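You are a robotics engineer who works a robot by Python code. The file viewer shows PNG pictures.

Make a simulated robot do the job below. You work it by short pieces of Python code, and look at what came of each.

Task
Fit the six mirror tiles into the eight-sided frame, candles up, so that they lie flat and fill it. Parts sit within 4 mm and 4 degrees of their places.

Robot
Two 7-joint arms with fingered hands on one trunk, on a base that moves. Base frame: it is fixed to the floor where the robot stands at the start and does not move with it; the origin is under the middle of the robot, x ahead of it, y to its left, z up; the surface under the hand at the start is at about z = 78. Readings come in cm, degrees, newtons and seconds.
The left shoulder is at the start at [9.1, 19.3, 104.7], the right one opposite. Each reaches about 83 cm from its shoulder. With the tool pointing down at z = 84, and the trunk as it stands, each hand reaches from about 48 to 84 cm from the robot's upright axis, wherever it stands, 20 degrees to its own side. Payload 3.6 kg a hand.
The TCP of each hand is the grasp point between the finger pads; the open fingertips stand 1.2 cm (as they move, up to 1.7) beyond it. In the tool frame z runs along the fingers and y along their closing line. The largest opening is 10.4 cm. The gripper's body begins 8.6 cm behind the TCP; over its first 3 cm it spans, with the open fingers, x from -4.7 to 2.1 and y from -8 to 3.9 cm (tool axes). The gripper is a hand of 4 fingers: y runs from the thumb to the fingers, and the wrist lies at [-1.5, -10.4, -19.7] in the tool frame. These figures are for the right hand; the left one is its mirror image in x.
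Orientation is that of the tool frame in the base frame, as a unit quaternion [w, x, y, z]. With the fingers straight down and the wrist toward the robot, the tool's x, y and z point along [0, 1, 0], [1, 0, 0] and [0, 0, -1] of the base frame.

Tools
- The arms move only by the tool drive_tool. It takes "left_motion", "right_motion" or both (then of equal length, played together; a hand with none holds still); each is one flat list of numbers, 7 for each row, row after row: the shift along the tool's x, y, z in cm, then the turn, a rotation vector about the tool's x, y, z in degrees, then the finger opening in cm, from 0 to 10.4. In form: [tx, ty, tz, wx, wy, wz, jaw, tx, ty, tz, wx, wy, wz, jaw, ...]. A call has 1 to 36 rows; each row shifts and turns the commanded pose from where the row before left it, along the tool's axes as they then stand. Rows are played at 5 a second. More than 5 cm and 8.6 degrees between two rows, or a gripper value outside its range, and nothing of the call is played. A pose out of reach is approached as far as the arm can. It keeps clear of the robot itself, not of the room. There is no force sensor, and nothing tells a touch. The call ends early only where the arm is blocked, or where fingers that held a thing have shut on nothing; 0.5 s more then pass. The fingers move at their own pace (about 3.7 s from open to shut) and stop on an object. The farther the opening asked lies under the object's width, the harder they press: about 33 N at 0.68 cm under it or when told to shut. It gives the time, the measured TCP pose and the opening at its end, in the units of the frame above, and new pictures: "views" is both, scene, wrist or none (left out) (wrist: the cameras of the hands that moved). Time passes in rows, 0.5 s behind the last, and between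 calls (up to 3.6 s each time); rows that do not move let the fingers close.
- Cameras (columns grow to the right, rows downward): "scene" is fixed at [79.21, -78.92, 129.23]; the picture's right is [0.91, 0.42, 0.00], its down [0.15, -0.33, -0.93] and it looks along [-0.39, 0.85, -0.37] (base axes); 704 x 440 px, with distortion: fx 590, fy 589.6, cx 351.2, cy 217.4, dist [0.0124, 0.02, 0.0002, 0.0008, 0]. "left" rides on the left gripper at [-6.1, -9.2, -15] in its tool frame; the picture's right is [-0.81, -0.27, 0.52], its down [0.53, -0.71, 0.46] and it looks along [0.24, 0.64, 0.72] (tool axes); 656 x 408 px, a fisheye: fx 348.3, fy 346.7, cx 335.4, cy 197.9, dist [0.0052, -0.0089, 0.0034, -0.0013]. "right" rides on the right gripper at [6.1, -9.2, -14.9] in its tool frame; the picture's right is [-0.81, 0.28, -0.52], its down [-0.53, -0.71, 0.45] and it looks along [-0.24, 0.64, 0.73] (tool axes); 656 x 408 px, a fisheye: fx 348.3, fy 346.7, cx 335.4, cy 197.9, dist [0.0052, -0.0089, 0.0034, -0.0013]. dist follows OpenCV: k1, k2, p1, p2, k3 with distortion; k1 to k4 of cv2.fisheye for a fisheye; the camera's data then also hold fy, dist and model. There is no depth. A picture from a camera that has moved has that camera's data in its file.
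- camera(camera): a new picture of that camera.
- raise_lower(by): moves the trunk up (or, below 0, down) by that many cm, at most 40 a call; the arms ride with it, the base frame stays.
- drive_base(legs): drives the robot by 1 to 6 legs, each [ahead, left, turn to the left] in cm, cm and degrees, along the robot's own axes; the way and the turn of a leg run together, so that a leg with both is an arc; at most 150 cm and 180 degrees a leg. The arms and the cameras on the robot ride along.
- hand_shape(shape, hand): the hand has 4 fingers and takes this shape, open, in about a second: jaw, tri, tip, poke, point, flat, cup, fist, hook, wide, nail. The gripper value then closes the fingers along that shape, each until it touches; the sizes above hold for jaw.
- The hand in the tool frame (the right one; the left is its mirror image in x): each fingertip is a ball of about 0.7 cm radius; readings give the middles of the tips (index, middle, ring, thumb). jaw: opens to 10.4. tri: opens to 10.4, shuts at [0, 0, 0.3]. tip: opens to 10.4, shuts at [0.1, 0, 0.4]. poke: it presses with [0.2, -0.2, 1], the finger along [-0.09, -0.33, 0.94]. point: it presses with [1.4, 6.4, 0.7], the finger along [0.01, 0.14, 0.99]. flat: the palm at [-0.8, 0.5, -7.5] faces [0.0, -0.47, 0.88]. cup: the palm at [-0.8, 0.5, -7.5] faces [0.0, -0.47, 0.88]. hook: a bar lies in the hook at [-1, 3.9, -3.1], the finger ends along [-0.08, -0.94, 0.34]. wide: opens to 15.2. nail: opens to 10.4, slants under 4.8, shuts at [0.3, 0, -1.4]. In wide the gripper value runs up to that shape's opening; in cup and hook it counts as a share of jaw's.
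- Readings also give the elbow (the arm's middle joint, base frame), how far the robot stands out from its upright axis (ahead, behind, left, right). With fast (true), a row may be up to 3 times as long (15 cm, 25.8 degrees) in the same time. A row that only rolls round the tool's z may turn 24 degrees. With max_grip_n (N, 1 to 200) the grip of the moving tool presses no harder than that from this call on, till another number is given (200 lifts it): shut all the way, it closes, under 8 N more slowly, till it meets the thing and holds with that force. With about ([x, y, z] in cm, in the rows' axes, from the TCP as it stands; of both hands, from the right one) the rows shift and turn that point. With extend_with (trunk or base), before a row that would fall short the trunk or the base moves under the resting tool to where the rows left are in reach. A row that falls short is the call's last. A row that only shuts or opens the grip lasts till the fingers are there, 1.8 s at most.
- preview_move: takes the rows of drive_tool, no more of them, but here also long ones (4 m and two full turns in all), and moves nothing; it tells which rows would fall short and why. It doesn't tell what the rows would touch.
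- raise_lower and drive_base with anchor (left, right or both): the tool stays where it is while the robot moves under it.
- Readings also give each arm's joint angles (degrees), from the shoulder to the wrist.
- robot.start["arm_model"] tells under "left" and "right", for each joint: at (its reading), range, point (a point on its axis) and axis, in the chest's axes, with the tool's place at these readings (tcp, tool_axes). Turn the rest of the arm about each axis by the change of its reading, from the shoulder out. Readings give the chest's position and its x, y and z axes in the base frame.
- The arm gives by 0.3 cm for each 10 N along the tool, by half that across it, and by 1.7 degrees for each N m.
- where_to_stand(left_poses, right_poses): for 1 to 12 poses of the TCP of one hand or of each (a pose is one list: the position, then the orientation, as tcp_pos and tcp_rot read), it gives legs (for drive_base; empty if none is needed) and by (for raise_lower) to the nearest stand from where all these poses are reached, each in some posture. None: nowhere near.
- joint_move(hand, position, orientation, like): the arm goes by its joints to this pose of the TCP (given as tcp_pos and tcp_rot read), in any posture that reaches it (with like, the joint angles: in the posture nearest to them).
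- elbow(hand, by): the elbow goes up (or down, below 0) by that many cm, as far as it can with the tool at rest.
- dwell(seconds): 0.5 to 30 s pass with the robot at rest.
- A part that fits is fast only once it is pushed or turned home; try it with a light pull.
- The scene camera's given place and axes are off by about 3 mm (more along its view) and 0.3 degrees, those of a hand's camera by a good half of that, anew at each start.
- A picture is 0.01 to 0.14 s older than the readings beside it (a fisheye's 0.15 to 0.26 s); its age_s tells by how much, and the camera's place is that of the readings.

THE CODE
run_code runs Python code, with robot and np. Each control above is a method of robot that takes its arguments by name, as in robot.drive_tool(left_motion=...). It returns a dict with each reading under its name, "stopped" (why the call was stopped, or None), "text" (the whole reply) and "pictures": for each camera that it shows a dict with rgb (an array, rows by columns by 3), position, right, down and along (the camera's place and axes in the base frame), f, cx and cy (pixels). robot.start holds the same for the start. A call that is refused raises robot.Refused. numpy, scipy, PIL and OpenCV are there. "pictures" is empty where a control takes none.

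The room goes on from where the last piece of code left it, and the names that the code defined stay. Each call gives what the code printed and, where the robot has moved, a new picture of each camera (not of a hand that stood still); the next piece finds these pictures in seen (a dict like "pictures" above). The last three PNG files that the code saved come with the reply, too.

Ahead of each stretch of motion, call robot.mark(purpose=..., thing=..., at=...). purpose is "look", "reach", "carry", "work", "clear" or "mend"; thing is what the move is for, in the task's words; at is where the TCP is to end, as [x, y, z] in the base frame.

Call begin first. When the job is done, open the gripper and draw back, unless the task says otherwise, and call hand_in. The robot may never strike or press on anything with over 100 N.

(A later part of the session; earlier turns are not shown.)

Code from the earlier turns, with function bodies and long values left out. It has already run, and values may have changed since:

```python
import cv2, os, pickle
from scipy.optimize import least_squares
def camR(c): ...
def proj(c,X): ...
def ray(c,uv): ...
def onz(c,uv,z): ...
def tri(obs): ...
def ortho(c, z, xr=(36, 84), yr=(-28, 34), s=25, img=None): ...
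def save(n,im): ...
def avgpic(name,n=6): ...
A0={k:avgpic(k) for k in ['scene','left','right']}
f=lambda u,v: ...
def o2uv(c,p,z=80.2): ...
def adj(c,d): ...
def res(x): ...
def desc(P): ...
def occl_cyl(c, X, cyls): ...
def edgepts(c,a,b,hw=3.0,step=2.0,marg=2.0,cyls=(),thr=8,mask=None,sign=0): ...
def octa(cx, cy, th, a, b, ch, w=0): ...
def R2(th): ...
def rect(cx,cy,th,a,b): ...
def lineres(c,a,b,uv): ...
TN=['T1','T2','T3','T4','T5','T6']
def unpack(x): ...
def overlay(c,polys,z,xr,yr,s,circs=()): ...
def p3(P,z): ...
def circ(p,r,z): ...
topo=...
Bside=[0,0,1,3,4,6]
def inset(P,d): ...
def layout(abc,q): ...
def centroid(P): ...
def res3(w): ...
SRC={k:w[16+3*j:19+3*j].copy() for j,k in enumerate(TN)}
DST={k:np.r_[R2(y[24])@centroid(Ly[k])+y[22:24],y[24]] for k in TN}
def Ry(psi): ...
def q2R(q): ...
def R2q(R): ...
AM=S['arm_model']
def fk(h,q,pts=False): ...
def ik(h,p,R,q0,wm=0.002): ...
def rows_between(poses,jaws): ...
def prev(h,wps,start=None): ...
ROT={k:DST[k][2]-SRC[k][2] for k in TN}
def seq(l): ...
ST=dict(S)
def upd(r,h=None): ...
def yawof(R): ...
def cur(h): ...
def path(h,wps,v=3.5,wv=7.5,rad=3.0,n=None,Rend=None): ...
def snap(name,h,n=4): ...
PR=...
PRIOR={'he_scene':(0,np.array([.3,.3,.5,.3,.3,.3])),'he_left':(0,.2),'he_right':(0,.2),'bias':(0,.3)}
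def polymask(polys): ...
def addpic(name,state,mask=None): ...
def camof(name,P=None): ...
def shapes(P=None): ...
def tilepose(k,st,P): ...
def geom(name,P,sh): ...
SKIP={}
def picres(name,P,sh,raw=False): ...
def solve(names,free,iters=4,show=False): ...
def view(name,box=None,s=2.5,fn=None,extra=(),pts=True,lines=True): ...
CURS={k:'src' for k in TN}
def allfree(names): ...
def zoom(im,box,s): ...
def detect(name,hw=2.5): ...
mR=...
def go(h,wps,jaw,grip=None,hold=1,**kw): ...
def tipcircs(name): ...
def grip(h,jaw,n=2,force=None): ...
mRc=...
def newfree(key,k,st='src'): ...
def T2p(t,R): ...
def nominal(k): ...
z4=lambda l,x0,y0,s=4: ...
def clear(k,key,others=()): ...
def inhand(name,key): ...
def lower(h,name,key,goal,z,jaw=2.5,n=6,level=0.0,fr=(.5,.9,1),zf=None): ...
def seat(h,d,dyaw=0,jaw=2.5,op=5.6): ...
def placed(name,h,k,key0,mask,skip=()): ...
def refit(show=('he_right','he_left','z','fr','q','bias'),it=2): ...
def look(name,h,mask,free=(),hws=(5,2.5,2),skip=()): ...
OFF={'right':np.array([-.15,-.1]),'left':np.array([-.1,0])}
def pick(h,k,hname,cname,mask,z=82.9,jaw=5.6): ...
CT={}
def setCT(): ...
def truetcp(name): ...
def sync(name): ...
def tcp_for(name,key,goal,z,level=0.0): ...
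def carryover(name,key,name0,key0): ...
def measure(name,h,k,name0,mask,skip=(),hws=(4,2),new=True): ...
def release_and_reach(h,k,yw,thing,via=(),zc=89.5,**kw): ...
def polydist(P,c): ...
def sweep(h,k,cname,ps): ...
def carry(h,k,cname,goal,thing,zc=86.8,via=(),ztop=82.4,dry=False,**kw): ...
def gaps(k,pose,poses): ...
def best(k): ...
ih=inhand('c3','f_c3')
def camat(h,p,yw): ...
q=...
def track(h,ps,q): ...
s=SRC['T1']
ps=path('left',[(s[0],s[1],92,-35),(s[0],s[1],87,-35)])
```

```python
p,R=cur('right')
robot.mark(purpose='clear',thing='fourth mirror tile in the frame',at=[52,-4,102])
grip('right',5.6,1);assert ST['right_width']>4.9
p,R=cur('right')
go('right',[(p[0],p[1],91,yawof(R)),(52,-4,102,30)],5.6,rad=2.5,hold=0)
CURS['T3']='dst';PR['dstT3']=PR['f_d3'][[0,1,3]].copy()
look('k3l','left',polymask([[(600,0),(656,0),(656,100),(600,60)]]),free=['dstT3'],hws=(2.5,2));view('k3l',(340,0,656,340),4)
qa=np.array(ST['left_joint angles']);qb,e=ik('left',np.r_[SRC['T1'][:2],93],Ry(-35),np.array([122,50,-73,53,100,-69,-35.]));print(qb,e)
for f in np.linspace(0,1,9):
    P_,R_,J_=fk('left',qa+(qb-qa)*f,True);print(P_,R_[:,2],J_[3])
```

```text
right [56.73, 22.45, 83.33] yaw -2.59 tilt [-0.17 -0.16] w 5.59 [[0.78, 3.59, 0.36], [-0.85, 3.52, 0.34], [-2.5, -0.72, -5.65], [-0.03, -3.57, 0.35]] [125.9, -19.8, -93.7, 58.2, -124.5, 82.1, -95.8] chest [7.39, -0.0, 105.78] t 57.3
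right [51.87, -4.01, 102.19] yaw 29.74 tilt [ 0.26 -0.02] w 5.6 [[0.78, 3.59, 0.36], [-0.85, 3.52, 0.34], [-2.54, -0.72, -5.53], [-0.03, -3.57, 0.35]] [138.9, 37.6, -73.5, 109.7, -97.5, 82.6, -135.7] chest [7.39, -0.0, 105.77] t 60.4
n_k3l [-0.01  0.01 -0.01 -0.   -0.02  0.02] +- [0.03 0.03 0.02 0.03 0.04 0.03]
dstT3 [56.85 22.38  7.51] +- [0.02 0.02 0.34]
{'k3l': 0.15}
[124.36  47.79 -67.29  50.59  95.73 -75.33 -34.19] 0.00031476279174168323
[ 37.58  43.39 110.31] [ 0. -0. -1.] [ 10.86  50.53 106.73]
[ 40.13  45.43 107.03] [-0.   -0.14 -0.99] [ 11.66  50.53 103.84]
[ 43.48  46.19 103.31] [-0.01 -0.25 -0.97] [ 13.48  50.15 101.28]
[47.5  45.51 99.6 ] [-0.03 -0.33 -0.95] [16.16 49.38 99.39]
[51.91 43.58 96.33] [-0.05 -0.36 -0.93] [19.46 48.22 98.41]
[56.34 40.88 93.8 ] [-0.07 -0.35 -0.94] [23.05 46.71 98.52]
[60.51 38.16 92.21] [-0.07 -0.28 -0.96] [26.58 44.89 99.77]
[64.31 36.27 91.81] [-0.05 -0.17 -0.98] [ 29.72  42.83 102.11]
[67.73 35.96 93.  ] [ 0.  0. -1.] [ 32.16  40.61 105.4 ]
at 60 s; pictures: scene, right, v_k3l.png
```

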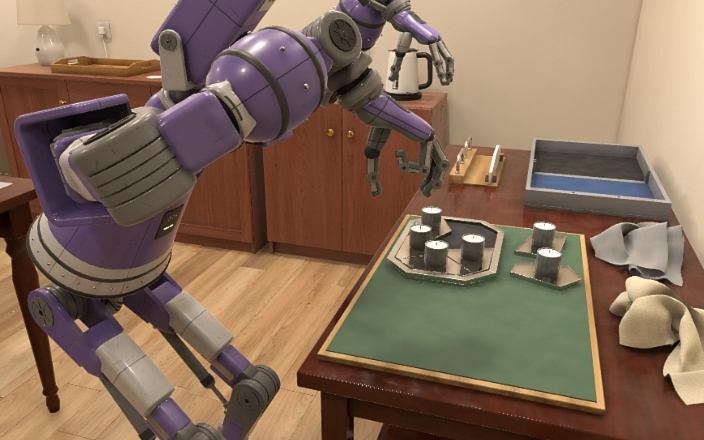

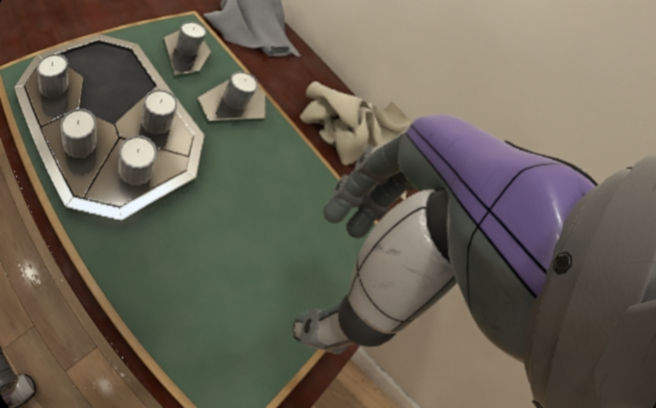

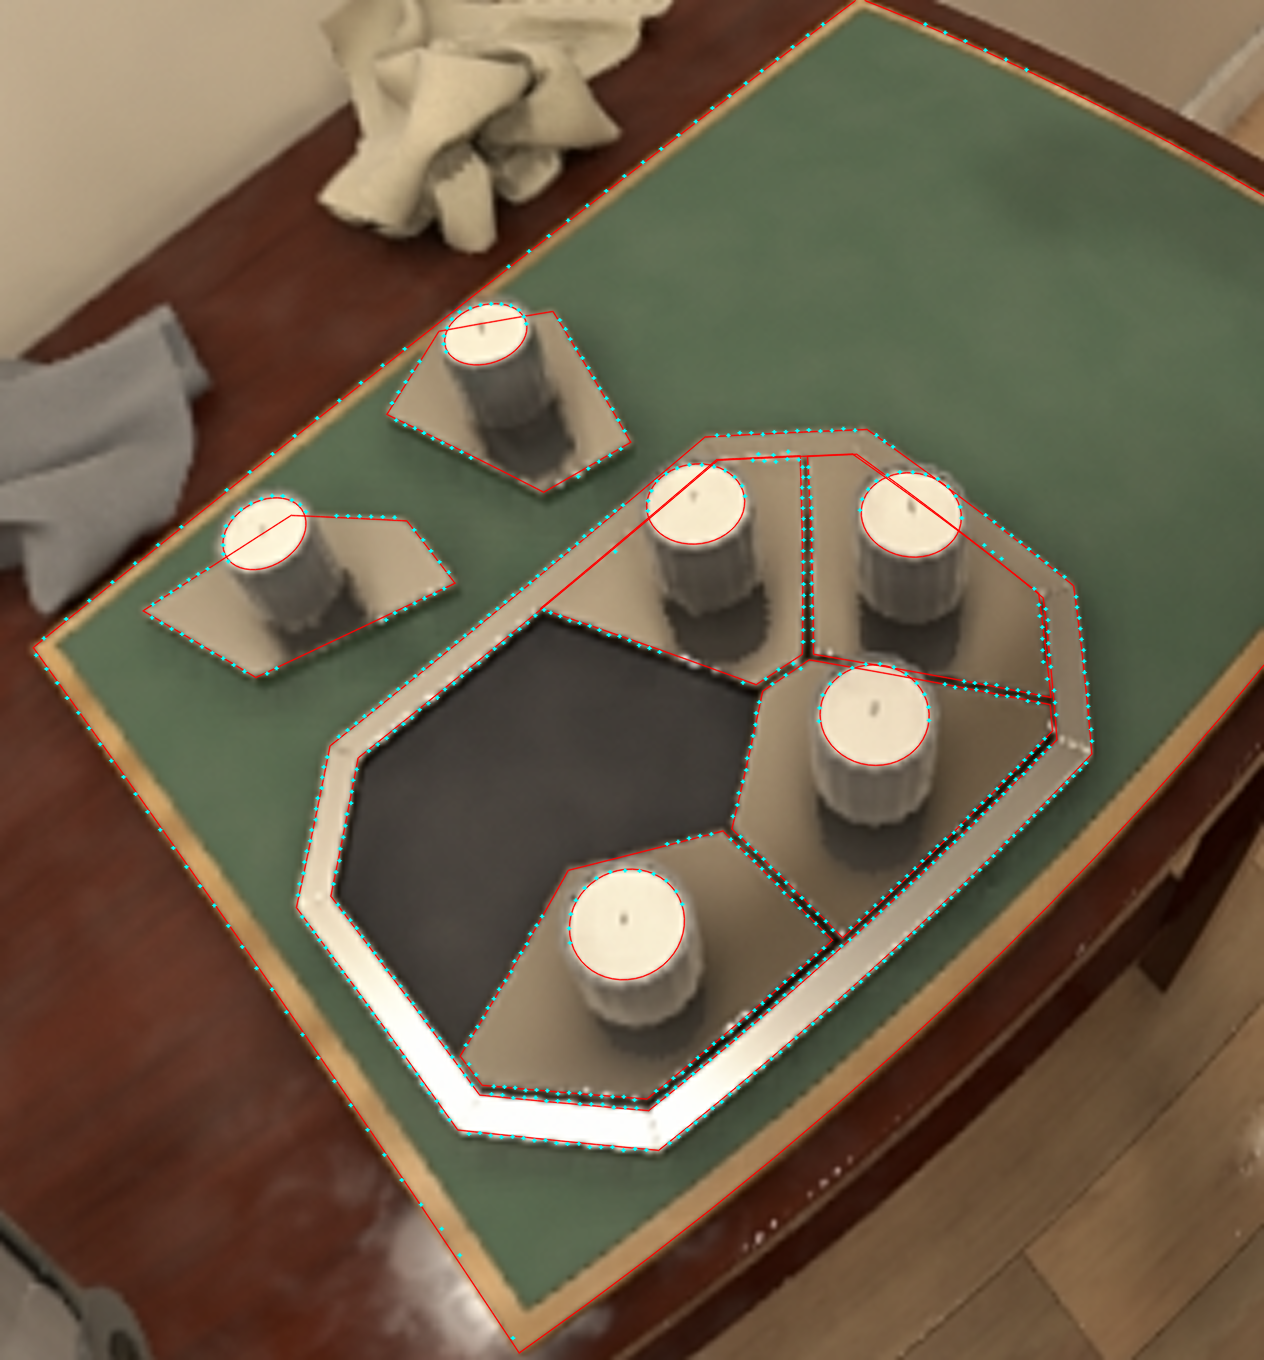

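```python
OFF['left']=np.array([-.03,.15]);s=PR['srcT1'];t=s[:2]-R2(-35)@OFF['left']
robot.mark(purpose='reach',thing='candle of the fifth mirror tile',at=[float(t[0]),float(t[1]),82.9])
upd(robot.hand_shape(shape='tri',hand='left'),'left')
upd(robot.joint_move(hand='left',position=[float(t[0]),float(t[1]),94.5],orientation=[float(v) for v in R2q(Ry(-35))],like=[float(v) for v in qb]),'left')
go('left',[(t[0],t[1],87,-35)],(10.2,5.6),v=1.4,hold=0)
upd(robot.dwell(seconds=0.5),'left')
def mirror(m):
    o=np.zeros_like(m);o[:,:672]=m[:,:672][:,::-1];o[140:,:20]=True
    return cv2.dilate(o.astype(np.uint8),np.ones((7,7)))>0
mL=mirror(mR);mLc=mirror(mRc)
look('h1','left',mL,hws=(7,4,2));look('h1r','right',mR|polymask([[(120,0),(260,0),(260,60),(150,50)]]),hws=(3,2))
refit(('he_right','he_left','z','fr','q','bias','dstT5','dstT6','dstT4','dstT3','srcT1','n_h1'))
view('h1',extra=tipcircs('h1'))
```

```text
left [37.4, 43.33, 110.16] yaw -0.08 tilt [0. 0.] w 10.22 [[-0.71, 5.86, 0.37], [0.89, 5.89, 0.37], [2.52, -0.73, -5.06], [0.04, -5.97, 0.2]] [35.6, 89.3, 54.8, 107.5, 95.1, -107.2, 17.8] chest [7.39, -0.0, 105.77] t 61.3
left [67.59, 35.88, 94.44] yaw -34.97 tilt [-0.1  -0.05] w 10.22 [[-0.71, 5.86, 0.37], [0.89, 5.89, 0.37], [2.51, -0.69, -5.53], [0.04, -5.97, 0.2]] [126.5, 47.0, -67.6, 49.2, 95.6, -77.0, -33.9] chest [7.45, 0.05, 105.71] t 65.0
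left [67.71, 35.88, 87.04] yaw -34.97 tilt [-0.1  -0.05] w 5.24 [[-0.89, 3.22, 0.35], [0.93, 3.41, 0.35], [2.47, -0.77, -5.59], [0.06, -3.27, 0.3]] [116.7, 49.0, -66.0, 53.3, 95.5, -69.3, -35.1] chest [7.45, 0.05, 105.71] t 67.1
left [67.72, 35.87, 87.04] yaw -34.97 tilt [-0.1  -0.05] w 5.4 [[-0.74, 3.57, 0.45], [0.81, 3.54, 0.47], [2.47, -0.77, -5.59], [0.04, -3.65, 0.26]] [116.7, 49.0, -66.0, 53.3, 95.5, -69.3, -35.1] chest [7.46, 0.05, 105.71] t 67.6
n_h1 [ 0.07  0.04 -0.17  0.06  0.19 -0.02] +- [0.02 0.02 0.01 0.04 0.04 0.02]
{'h1': 0.3}
n_h1r [-0.06  0.15  0.03  0.12 -0.06 -0.1 ] +- [0.03 0.03 0.02 0.03 0.04 0.03]
{'h1r': 0.21}
he_left [-0.04  0.3   0.2   0.18 -0.07  0.08] +- [0.06 0.05 0.05 0.05 0.05 0.05]
he_right [ 0.1  -0.14 -0.3   0.02  0.11  0.05] +- [0.04 0.04 0.03 0.04 0.03 0.04]
z [80.28 80.68 79.1  84.17 80.91] +- [0.03 0.03 0.03 0.03 0.03]
fr [50.91 27.12  7.41 13.6   8.9   4.06  1.26] +- [0.04 0.04 0.05 0.01 0.01 0.   0.  ]
q [ 0.24  0.47  0.64  0.79  0.57  0.15 -0.4   6.53 -3.11  1.49  0.1  -3.09 -0.26 -5.34  0.14  0.2 ] +- [0.   0.   0.   0.   0.   0.   0.01 0.01 0.01 0.01 0.01 0.01 0.01 0.01 0.   0.01]
bias [0.24 0.23 0.42] +- [0.02 0.01 0.02]
n_h1 [ 0.05  0.06 -0.12  0.02  0.15 -0.03] +- [0.03 0.03 0.03 0.05 0.05 0.04]
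dstT3 [56.86 22.4   7.62] +- [0.04 0.04 0.17]
dstT4 [51.5  16.64  8.19] +- [0.04 0.04 0.11]
dstT5 [45.12 33.24  7.75] +- [0.04 0.04 0.08]
dstT6 [46.29 22.73  8.05] +- [0.04 0.04 0.09]
srcT1 [ 67.8   35.97 -90.8 ] +- [0.05 0.05 0.08]
{'s_scene': 0.12, 's_left': 0.11, 's_right': 0.11, 'h5b': 0.15, 's5b': 0.12, 'l5b': 0.1, 'g5': 0.16, 'c5': 0.14, 'p5': 0.2, 'p5l': 0.11, 'p5s': 0.12, 'd5': 0.21, 'r5': 0.24, 'h6': 0.13, 'h6l': 0.12, 'c6': 0.14, 'p6': 0.14, 'd6': 0.15, 'h4l': 0.13, 'h4': 0.21, 'c4': 0.15, 'p4': 0.16, 'd4': 0.17, 'h3l': 0.14, 'h3': 0.17, 'c3': 0.21, 'p3': 0.16, 'd3': 0.16, 'k3l': 0.14, 'h1': 0.23, 'h1r': 0.18}
at 68 s; pictures: scene, left, v_h1.png
```

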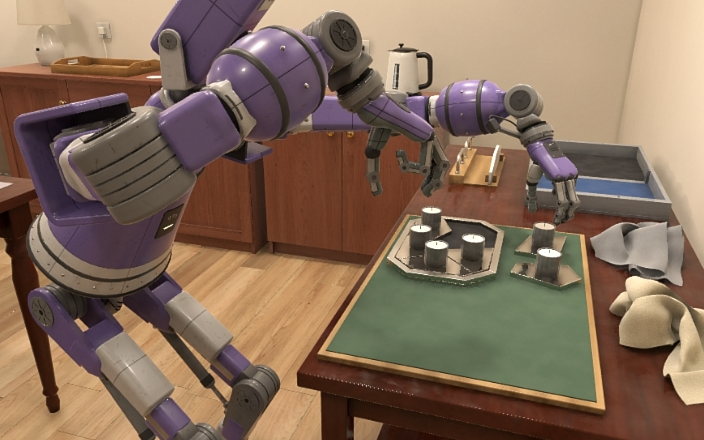

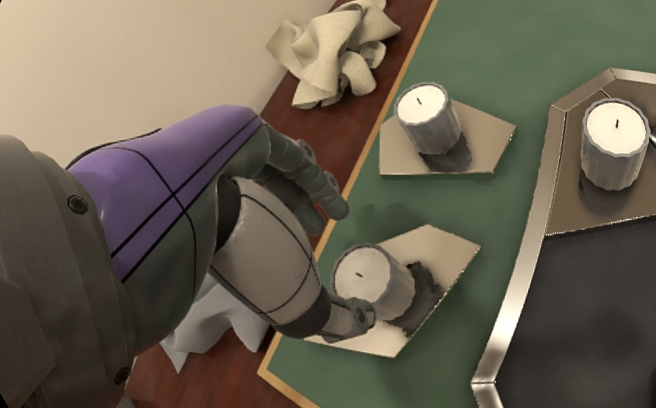

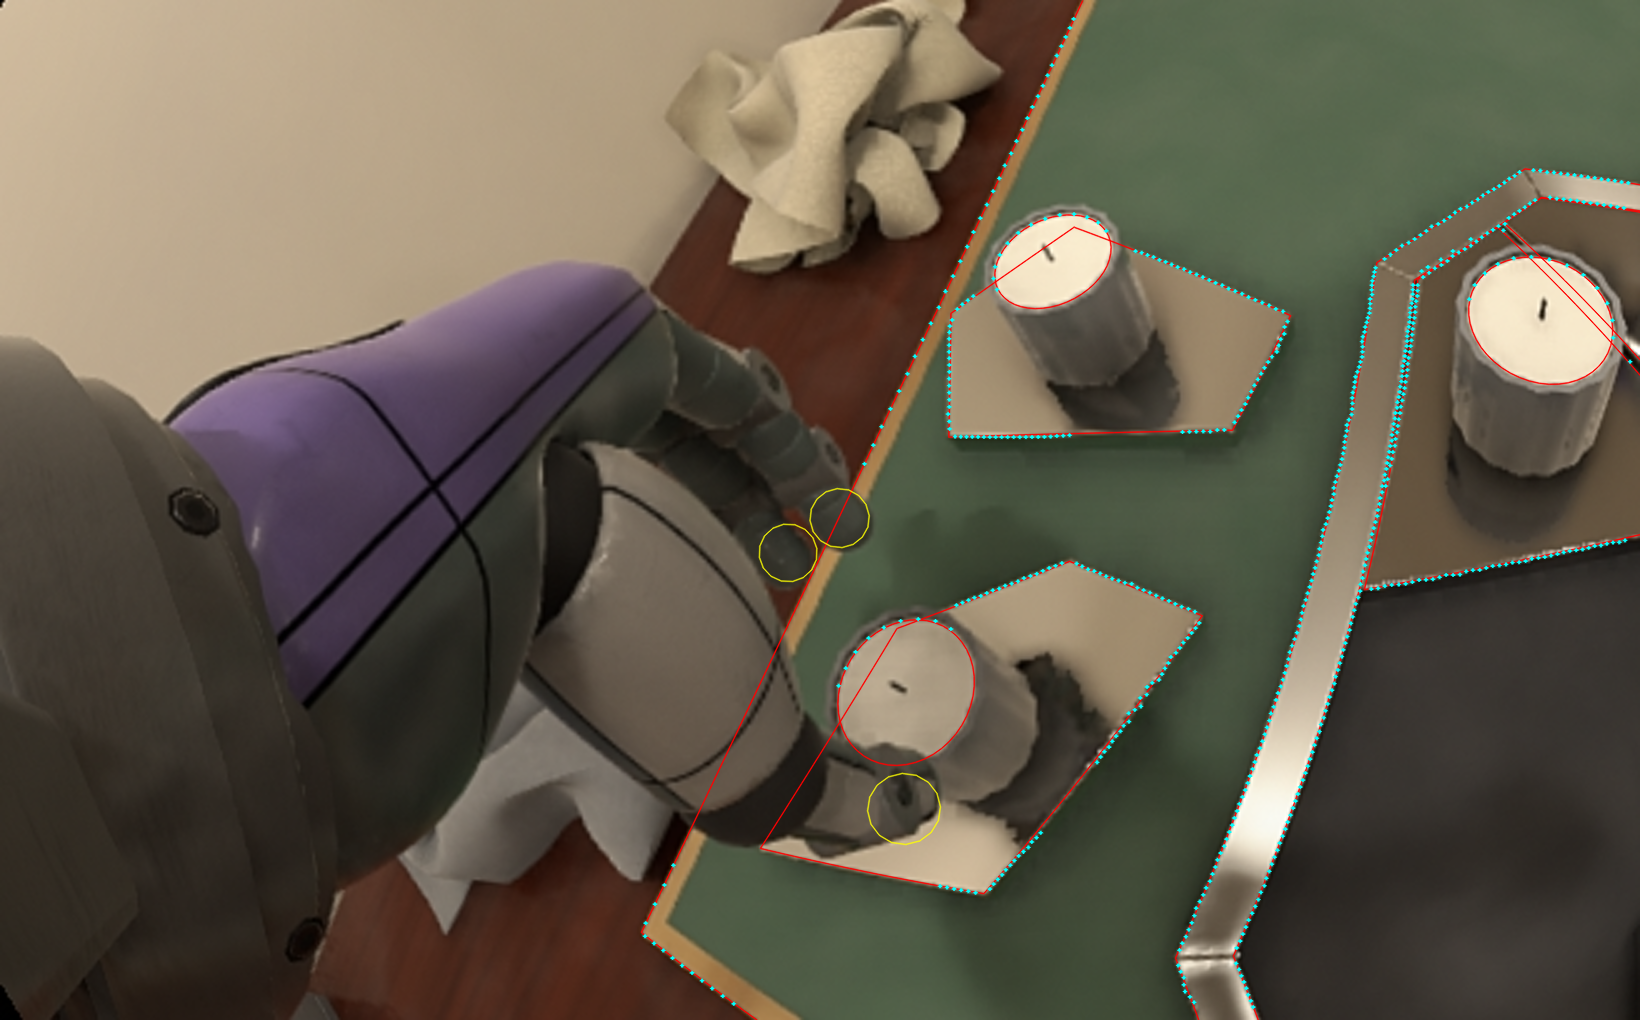

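```python
mL=polymask([[(352,215),(342,170),(305,135),(240,98),(0,125),(0,408),(140,408),(140,350),(212,275),(275,338),(335,346),(380,330),(378,298),(335,290),(320,245)]])
mLc=polymask([[(358,222),(345,180),(305,138),(240,98),(0,125),(0,408),(140,408),(140,350),(215,280),(280,338),(325,340),(376,322),(378,290),(335,283),(322,245)]])
OFF['left']=np.array([-.1,.05])
pick('left','T1','h1','c1',mLc);view('c1')
ih=inhand('c1','f_c1');assert 3<ST['left_width']<3.8 and np.hypot(*ih[:2])<.5
carry('left','T1','c1',best('T1'),'fifth mirror tile into the frame')
measure('p1','left','T1','c1',mLc);view('p1')
```

```text
delta [ 0.23  0.19 -4.08]
left [68.01, 35.99, 83.02] yaw -34.97 tilt [-0.1  -0.05] w 3.23 [[-0.99, 2.42, 0.45], [0.83, 2.19, 0.37], [2.45, -0.56, -6.32], [0.01, -2.59, 0.31]] [113.1, 48.4, -67.6, 51.6, 97.3, -64.8, -37.9] chest [7.46, 0.05, 105.73] t 70.4
n_c1 [ 0.06  0.07 -0.14  0.09  0.12 -0.03] +- [0.01 0.02 0.01 0.03 0.03 0.03]
f_c1 [ 67.85  35.85  80.28 -90.36  -0.08  -0.17] +- [0.01 0.01 0.02 0.18 0.26 0.23]
{'c1': 0.22}
src [ 67.8   35.97 -90.8 ] in hand [ -0.07   0.    -2.71 -55.51   0.09  -0.27]
best [52.88 37.06  7.49] nominal [52.87 37.05  7.41] {'wall6': array([0.2 , 0.19]), 'wall7': array([0.19, 0.18]), 'wall0': array([0.19, 0.19]), 'T5': array([0.22, 0.25])}
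to [52.91 37.13 85.11] 62.99745195367267
rows 17 clear of candles {'T2': 5.5, 'T3': 6.4, 'T4': 14.2, 'T5': 2.1, 'T6': 9.4}
left [52.97, 37.28, 85.25] yaw 62.93 tilt [ 0.42 -0.22] w 3.14 [[-0.88, 2.34, 0.42], [0.83, 2.19, 0.37], [2.56, -0.4, -6.45], [0.01, -2.59, 0.31]] [114.4, 66.3, -76.2, 111.1, 50.7, -103.7, 100.9] chest [7.47, 0.07, 105.68] t 74.2
left [52.97, 37.27, 85.27] yaw 62.82 tilt [ 0.31 -0.19] w 3.14 [[-0.88, 2.34, 0.42], [0.83, 2.19, 0.37], [2.56, -0.4, -6.45], [0.01, -2.59, 0.31]] [114.5, 66.3, -76.2, 111.0, 50.7, -103.7, 100.8] chest [7.47, 0.06, 105.68] t 74.7
rigid [53.11 37.27 82.34  7.11  0.   -0.58]
n_p1 [ 0.07 -0.16  0.07 -0.08  0.02  0.08] +- [0.02 0.01 0.01 0.04 0.04 0.02]
f_p1 [53.19 37.2  82.35  7.35  0.06 -0.52] +- [0.02 0.02 0.03 0.23 0.36 0.34]
{'p1': 0.18}
in hand [ -0.07   0.    -2.71 -55.51   0.09  -0.27] -> [ -0.1   -0.08  -2.71 -55.32   0.11  -0.35] nominal [52.87 37.05  7.41]
T1 wall0:[-0.13 -0.13] wall6:[0.09 0.09] wall7:[-0.12 -0.11] T5.1:[0.61 0.56]
at 75 s; pictures: scene, left, v_c1.png, v_p1.png
```

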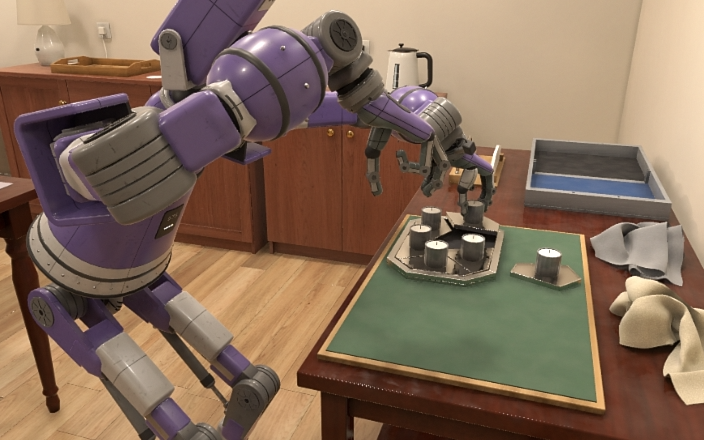

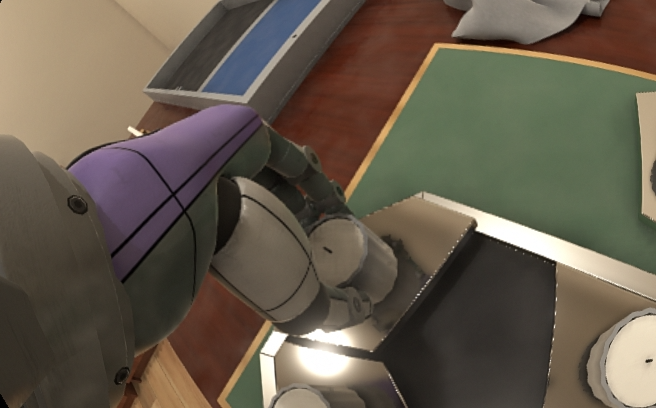

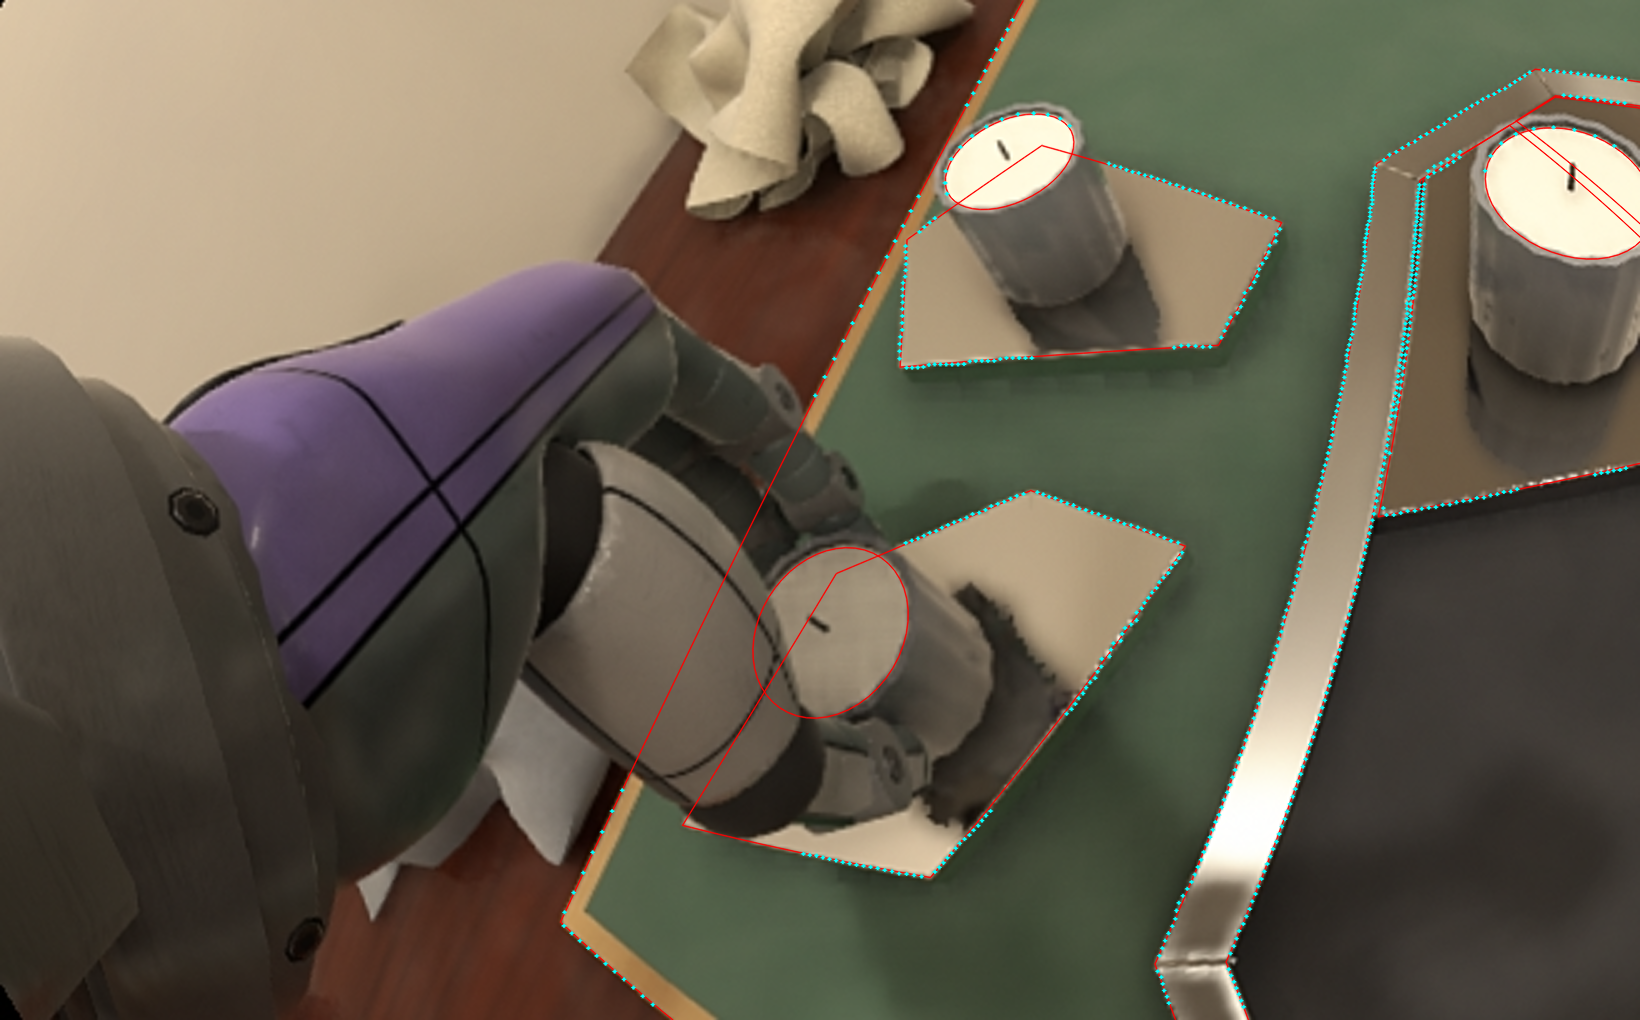

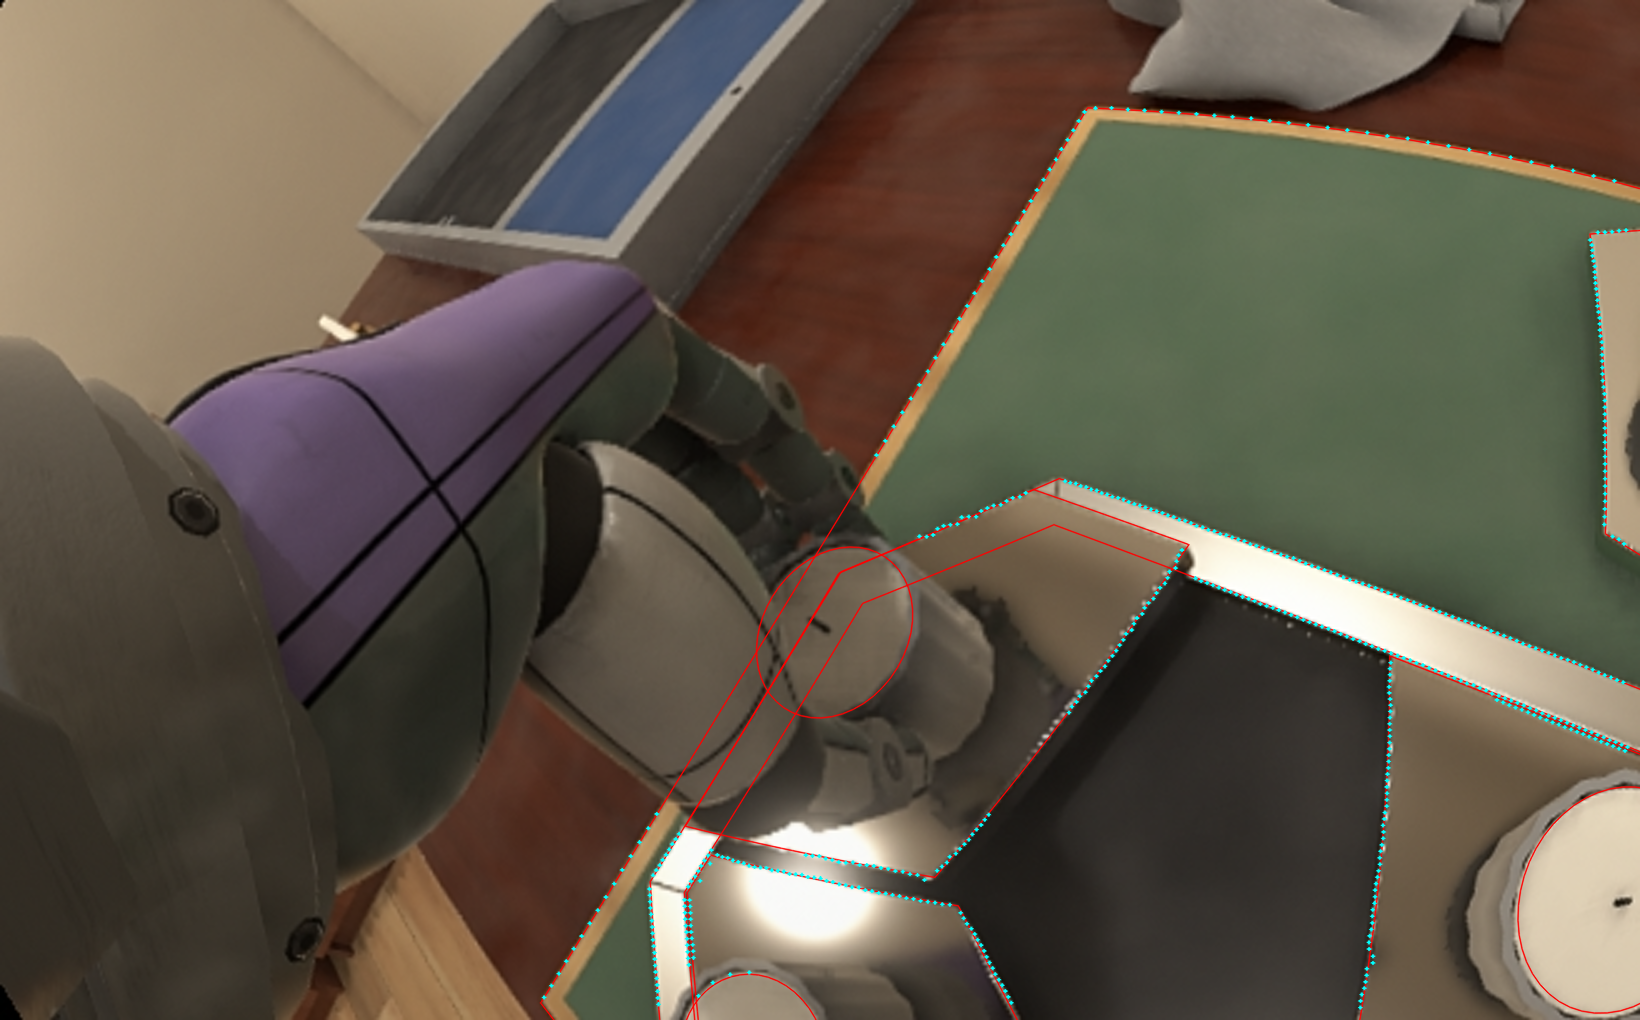

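```python
snap('p1r','right');snap('p1s','scene')
addpic('p1r',dict(CURS,T1='f_p1'),mR);addpic('p1s',dict(CURS,T1='f_p1'),polymask([[(355,0),(505,0),(500,212),(455,214),(355,200)]]))
PRIOR['n_p1r']=(0,np.array([.06]*3+[.1]*3));SKIP['p1r']=('T1','cT1')
for hw in (3,2): detect('p1r',hw);solve(['p1r'],['n_p1r'],2)
detect('p1s',1.5);setCT()
refit(('he_right','he_left','z','f_p1','f_c1','n_p1','n_c1'))
print(inhand('c1','f_c1'),inhand('p1','f_p1'));clear('T1','f_p1',['T5']);best('T1')
view('p1r',(0,0,260,230),5,pts=False);view('p1s',(400,185,520,275),10)
```

```text
he_left [ 0.04  0.27  0.2   0.18 -0.06  0.07] +- [0.04 0.04 0.04 0.04 0.04 0.04]
he_right [ 0.11 -0.08 -0.29  0.03  0.11  0.04] +- [0.03 0.03 0.03 0.03 0.03 0.04]
z [80.27 80.67 79.09 84.16 80.9 ] +- [0.02 0.02 0.03 0.03 0.03]
n_c1 [ 0.04  0.06 -0.12  0.08  0.1  -0.04] +- [0.03 0.03 0.03 0.05 0.04 0.04]
n_p1 [ 0.03 -0.09  0.04 -0.08  0.01  0.08] +- [0.04 0.04 0.04 0.05 0.06 0.04]
f_c1 [ 67.82  35.78  80.28 -90.4   -0.05  -0.15] +- [0.04 0.04 0.03 0.19 0.26 0.24]
f_p1 [53.17 37.13 82.37  7.3   0.14 -0.26] +- [0.04 0.04 0.05 0.29 0.4  0.56]
{'s_scene': 0.12, 's_left': 0.11, 's_right': 0.11, 'h5b': 0.16, 's5b': 0.12, 'l5b': 0.11, 'g5': 0.17, 'c5': 0.14, 'p5': 0.21, 'p5l': 0.12, 'p5s': 0.12, 'd5': 0.21, 'r5': 0.25, 'h6': 0.13, 'h6l': 0.12, 'c6': 0.14, 'p6': 0.15, 'd6': 0.16, 'h4l': 0.13, 'h4': 0.22, 'c4': 0.15, 'p4': 0.16, 'd4': 0.18, 'h3l': 0.14, 'h3': 0.17, 'c3': 0.2, 'p3': 0.16, 'd3': 0.16, 'k3l': 0.14, 'h1': 0.22, 'h1r': 0.18, 'c1': 0.2, 'p1': 0.17, 'p1r': 0.2, 'p1s': 0.14}
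[ -0.08  -0.09  -2.72 -55.54   0.08  -0.23] [ -0.12  -0.17  -2.7  -55.37   0.35  -0.29]
T1 wall0:[-0.13 -0.13] wall6:[0.09 0.1 ] wall7:[-0.11 -0.1 ] T5.1:[0.6  0.55]
best [52.87 36.99  7.45] nominal [52.85 36.98  7.4 ] {'wall6': array([0.2 , 0.19]), 'wall7': array([0.19, 0.18]), 'wall0': array([0.19, 0.19]), 'T5': array([0.22, 0.25])}
at 75 s; pictures: v_p1r.png, v_p1s.png
```

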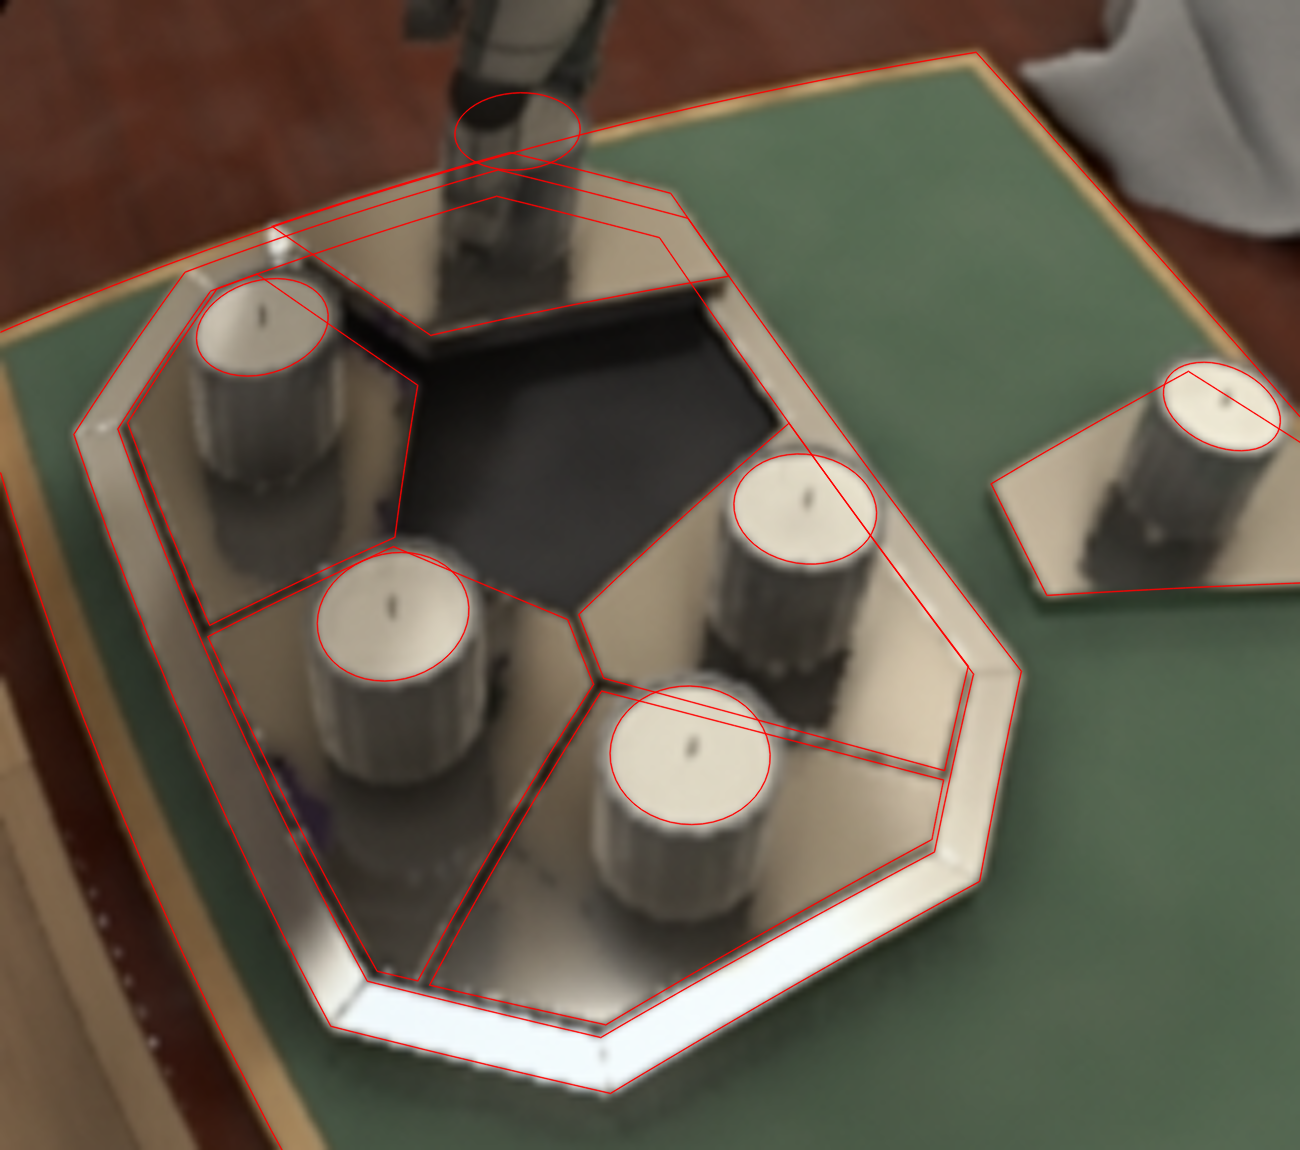

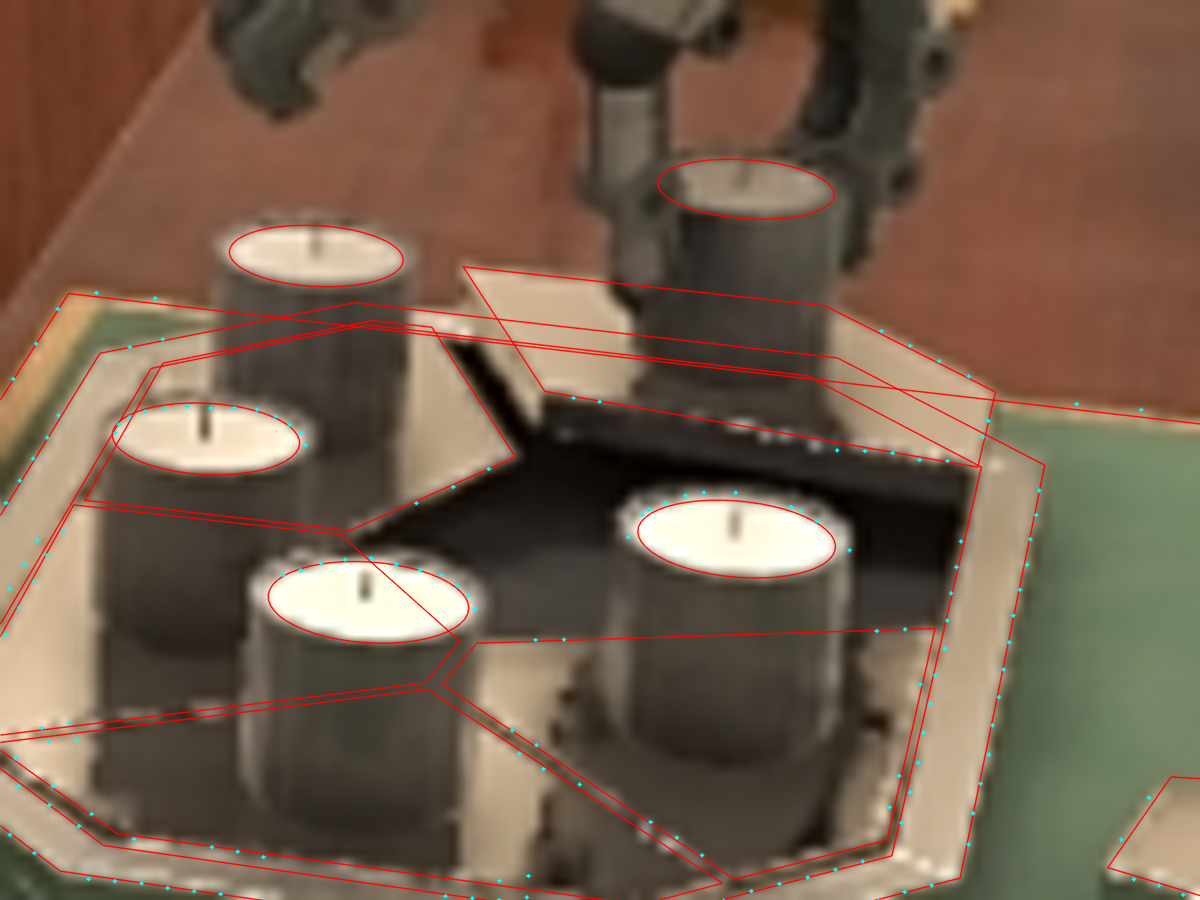

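```python
sync('p1')
lower('left','p1','f_p1',np.array([52.89,37.0,7.5]),80.87,n=7,fr=(.6,1))
measure('d1','left','T1','p1',mLc);view('d1',(220,150,620,408),4,pts=False,lines=False)
save('a.png',zoom(avgpic('scene')['rgb'],(370,195,520,295),9))
```

```text
delta [-0.28 -0.13 -1.5 ] [0.  0.  0.2] to [52.77 37.2  83.56]
left [52.72, 37.2, 83.6] yaw 62.82 tilt [ 0.31 -0.19] w 3.14 [[-0.88, 2.34, 0.42], [0.83, 2.19, 0.37], [2.56, -0.4, -6.45], [0.01, -2.59, 0.31]] [112.6, 66.5, -76.7, 111.7, 49.6, -102.5, 102.2] chest [7.46, 0.06, 105.68] t 76.4
left [52.71, 37.2, 83.6] yaw 62.82 tilt [ 0.31 -0.19] w 3.14 [[-0.88, 2.34, 0.42], [0.83, 2.19, 0.37], [2.56, -0.4, -6.45], [0.01, -2.59, 0.31]] [112.5, 66.5, -76.7, 111.7, 49.6, -102.5, 102.2] chest [7.46, 0.05, 105.68] t 76.9
rigid [52.92 36.94 80.91  7.33  0.14 -0.2 ]
n_d1 [-0.03  0.01 -0.03  0.01  0.01  0.04] +- [0.02 0.01 0.01 0.04 0.04 0.02]
f_d1 [52.85 37.01 80.92  6.83  1.45 -0.55] +- [0.01 0.01 0.03 0.21 0.32 0.35]
{'d1': 0.21}
in hand [ -0.12  -0.17  -2.7  -55.37   0.35  -0.29] -> [ -0.08  -0.08  -2.69 -55.88   0.65  -1.63] nominal [52.85 36.98  7.4 ]
T1 wall0:[0.2  0.24] wall6:[0.09 0.17] wall7:[0.15 0.2 ] T5.1:[0.33 0.22]
at 77 s; pictures: scene, left, v_d1.png, a.png
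```

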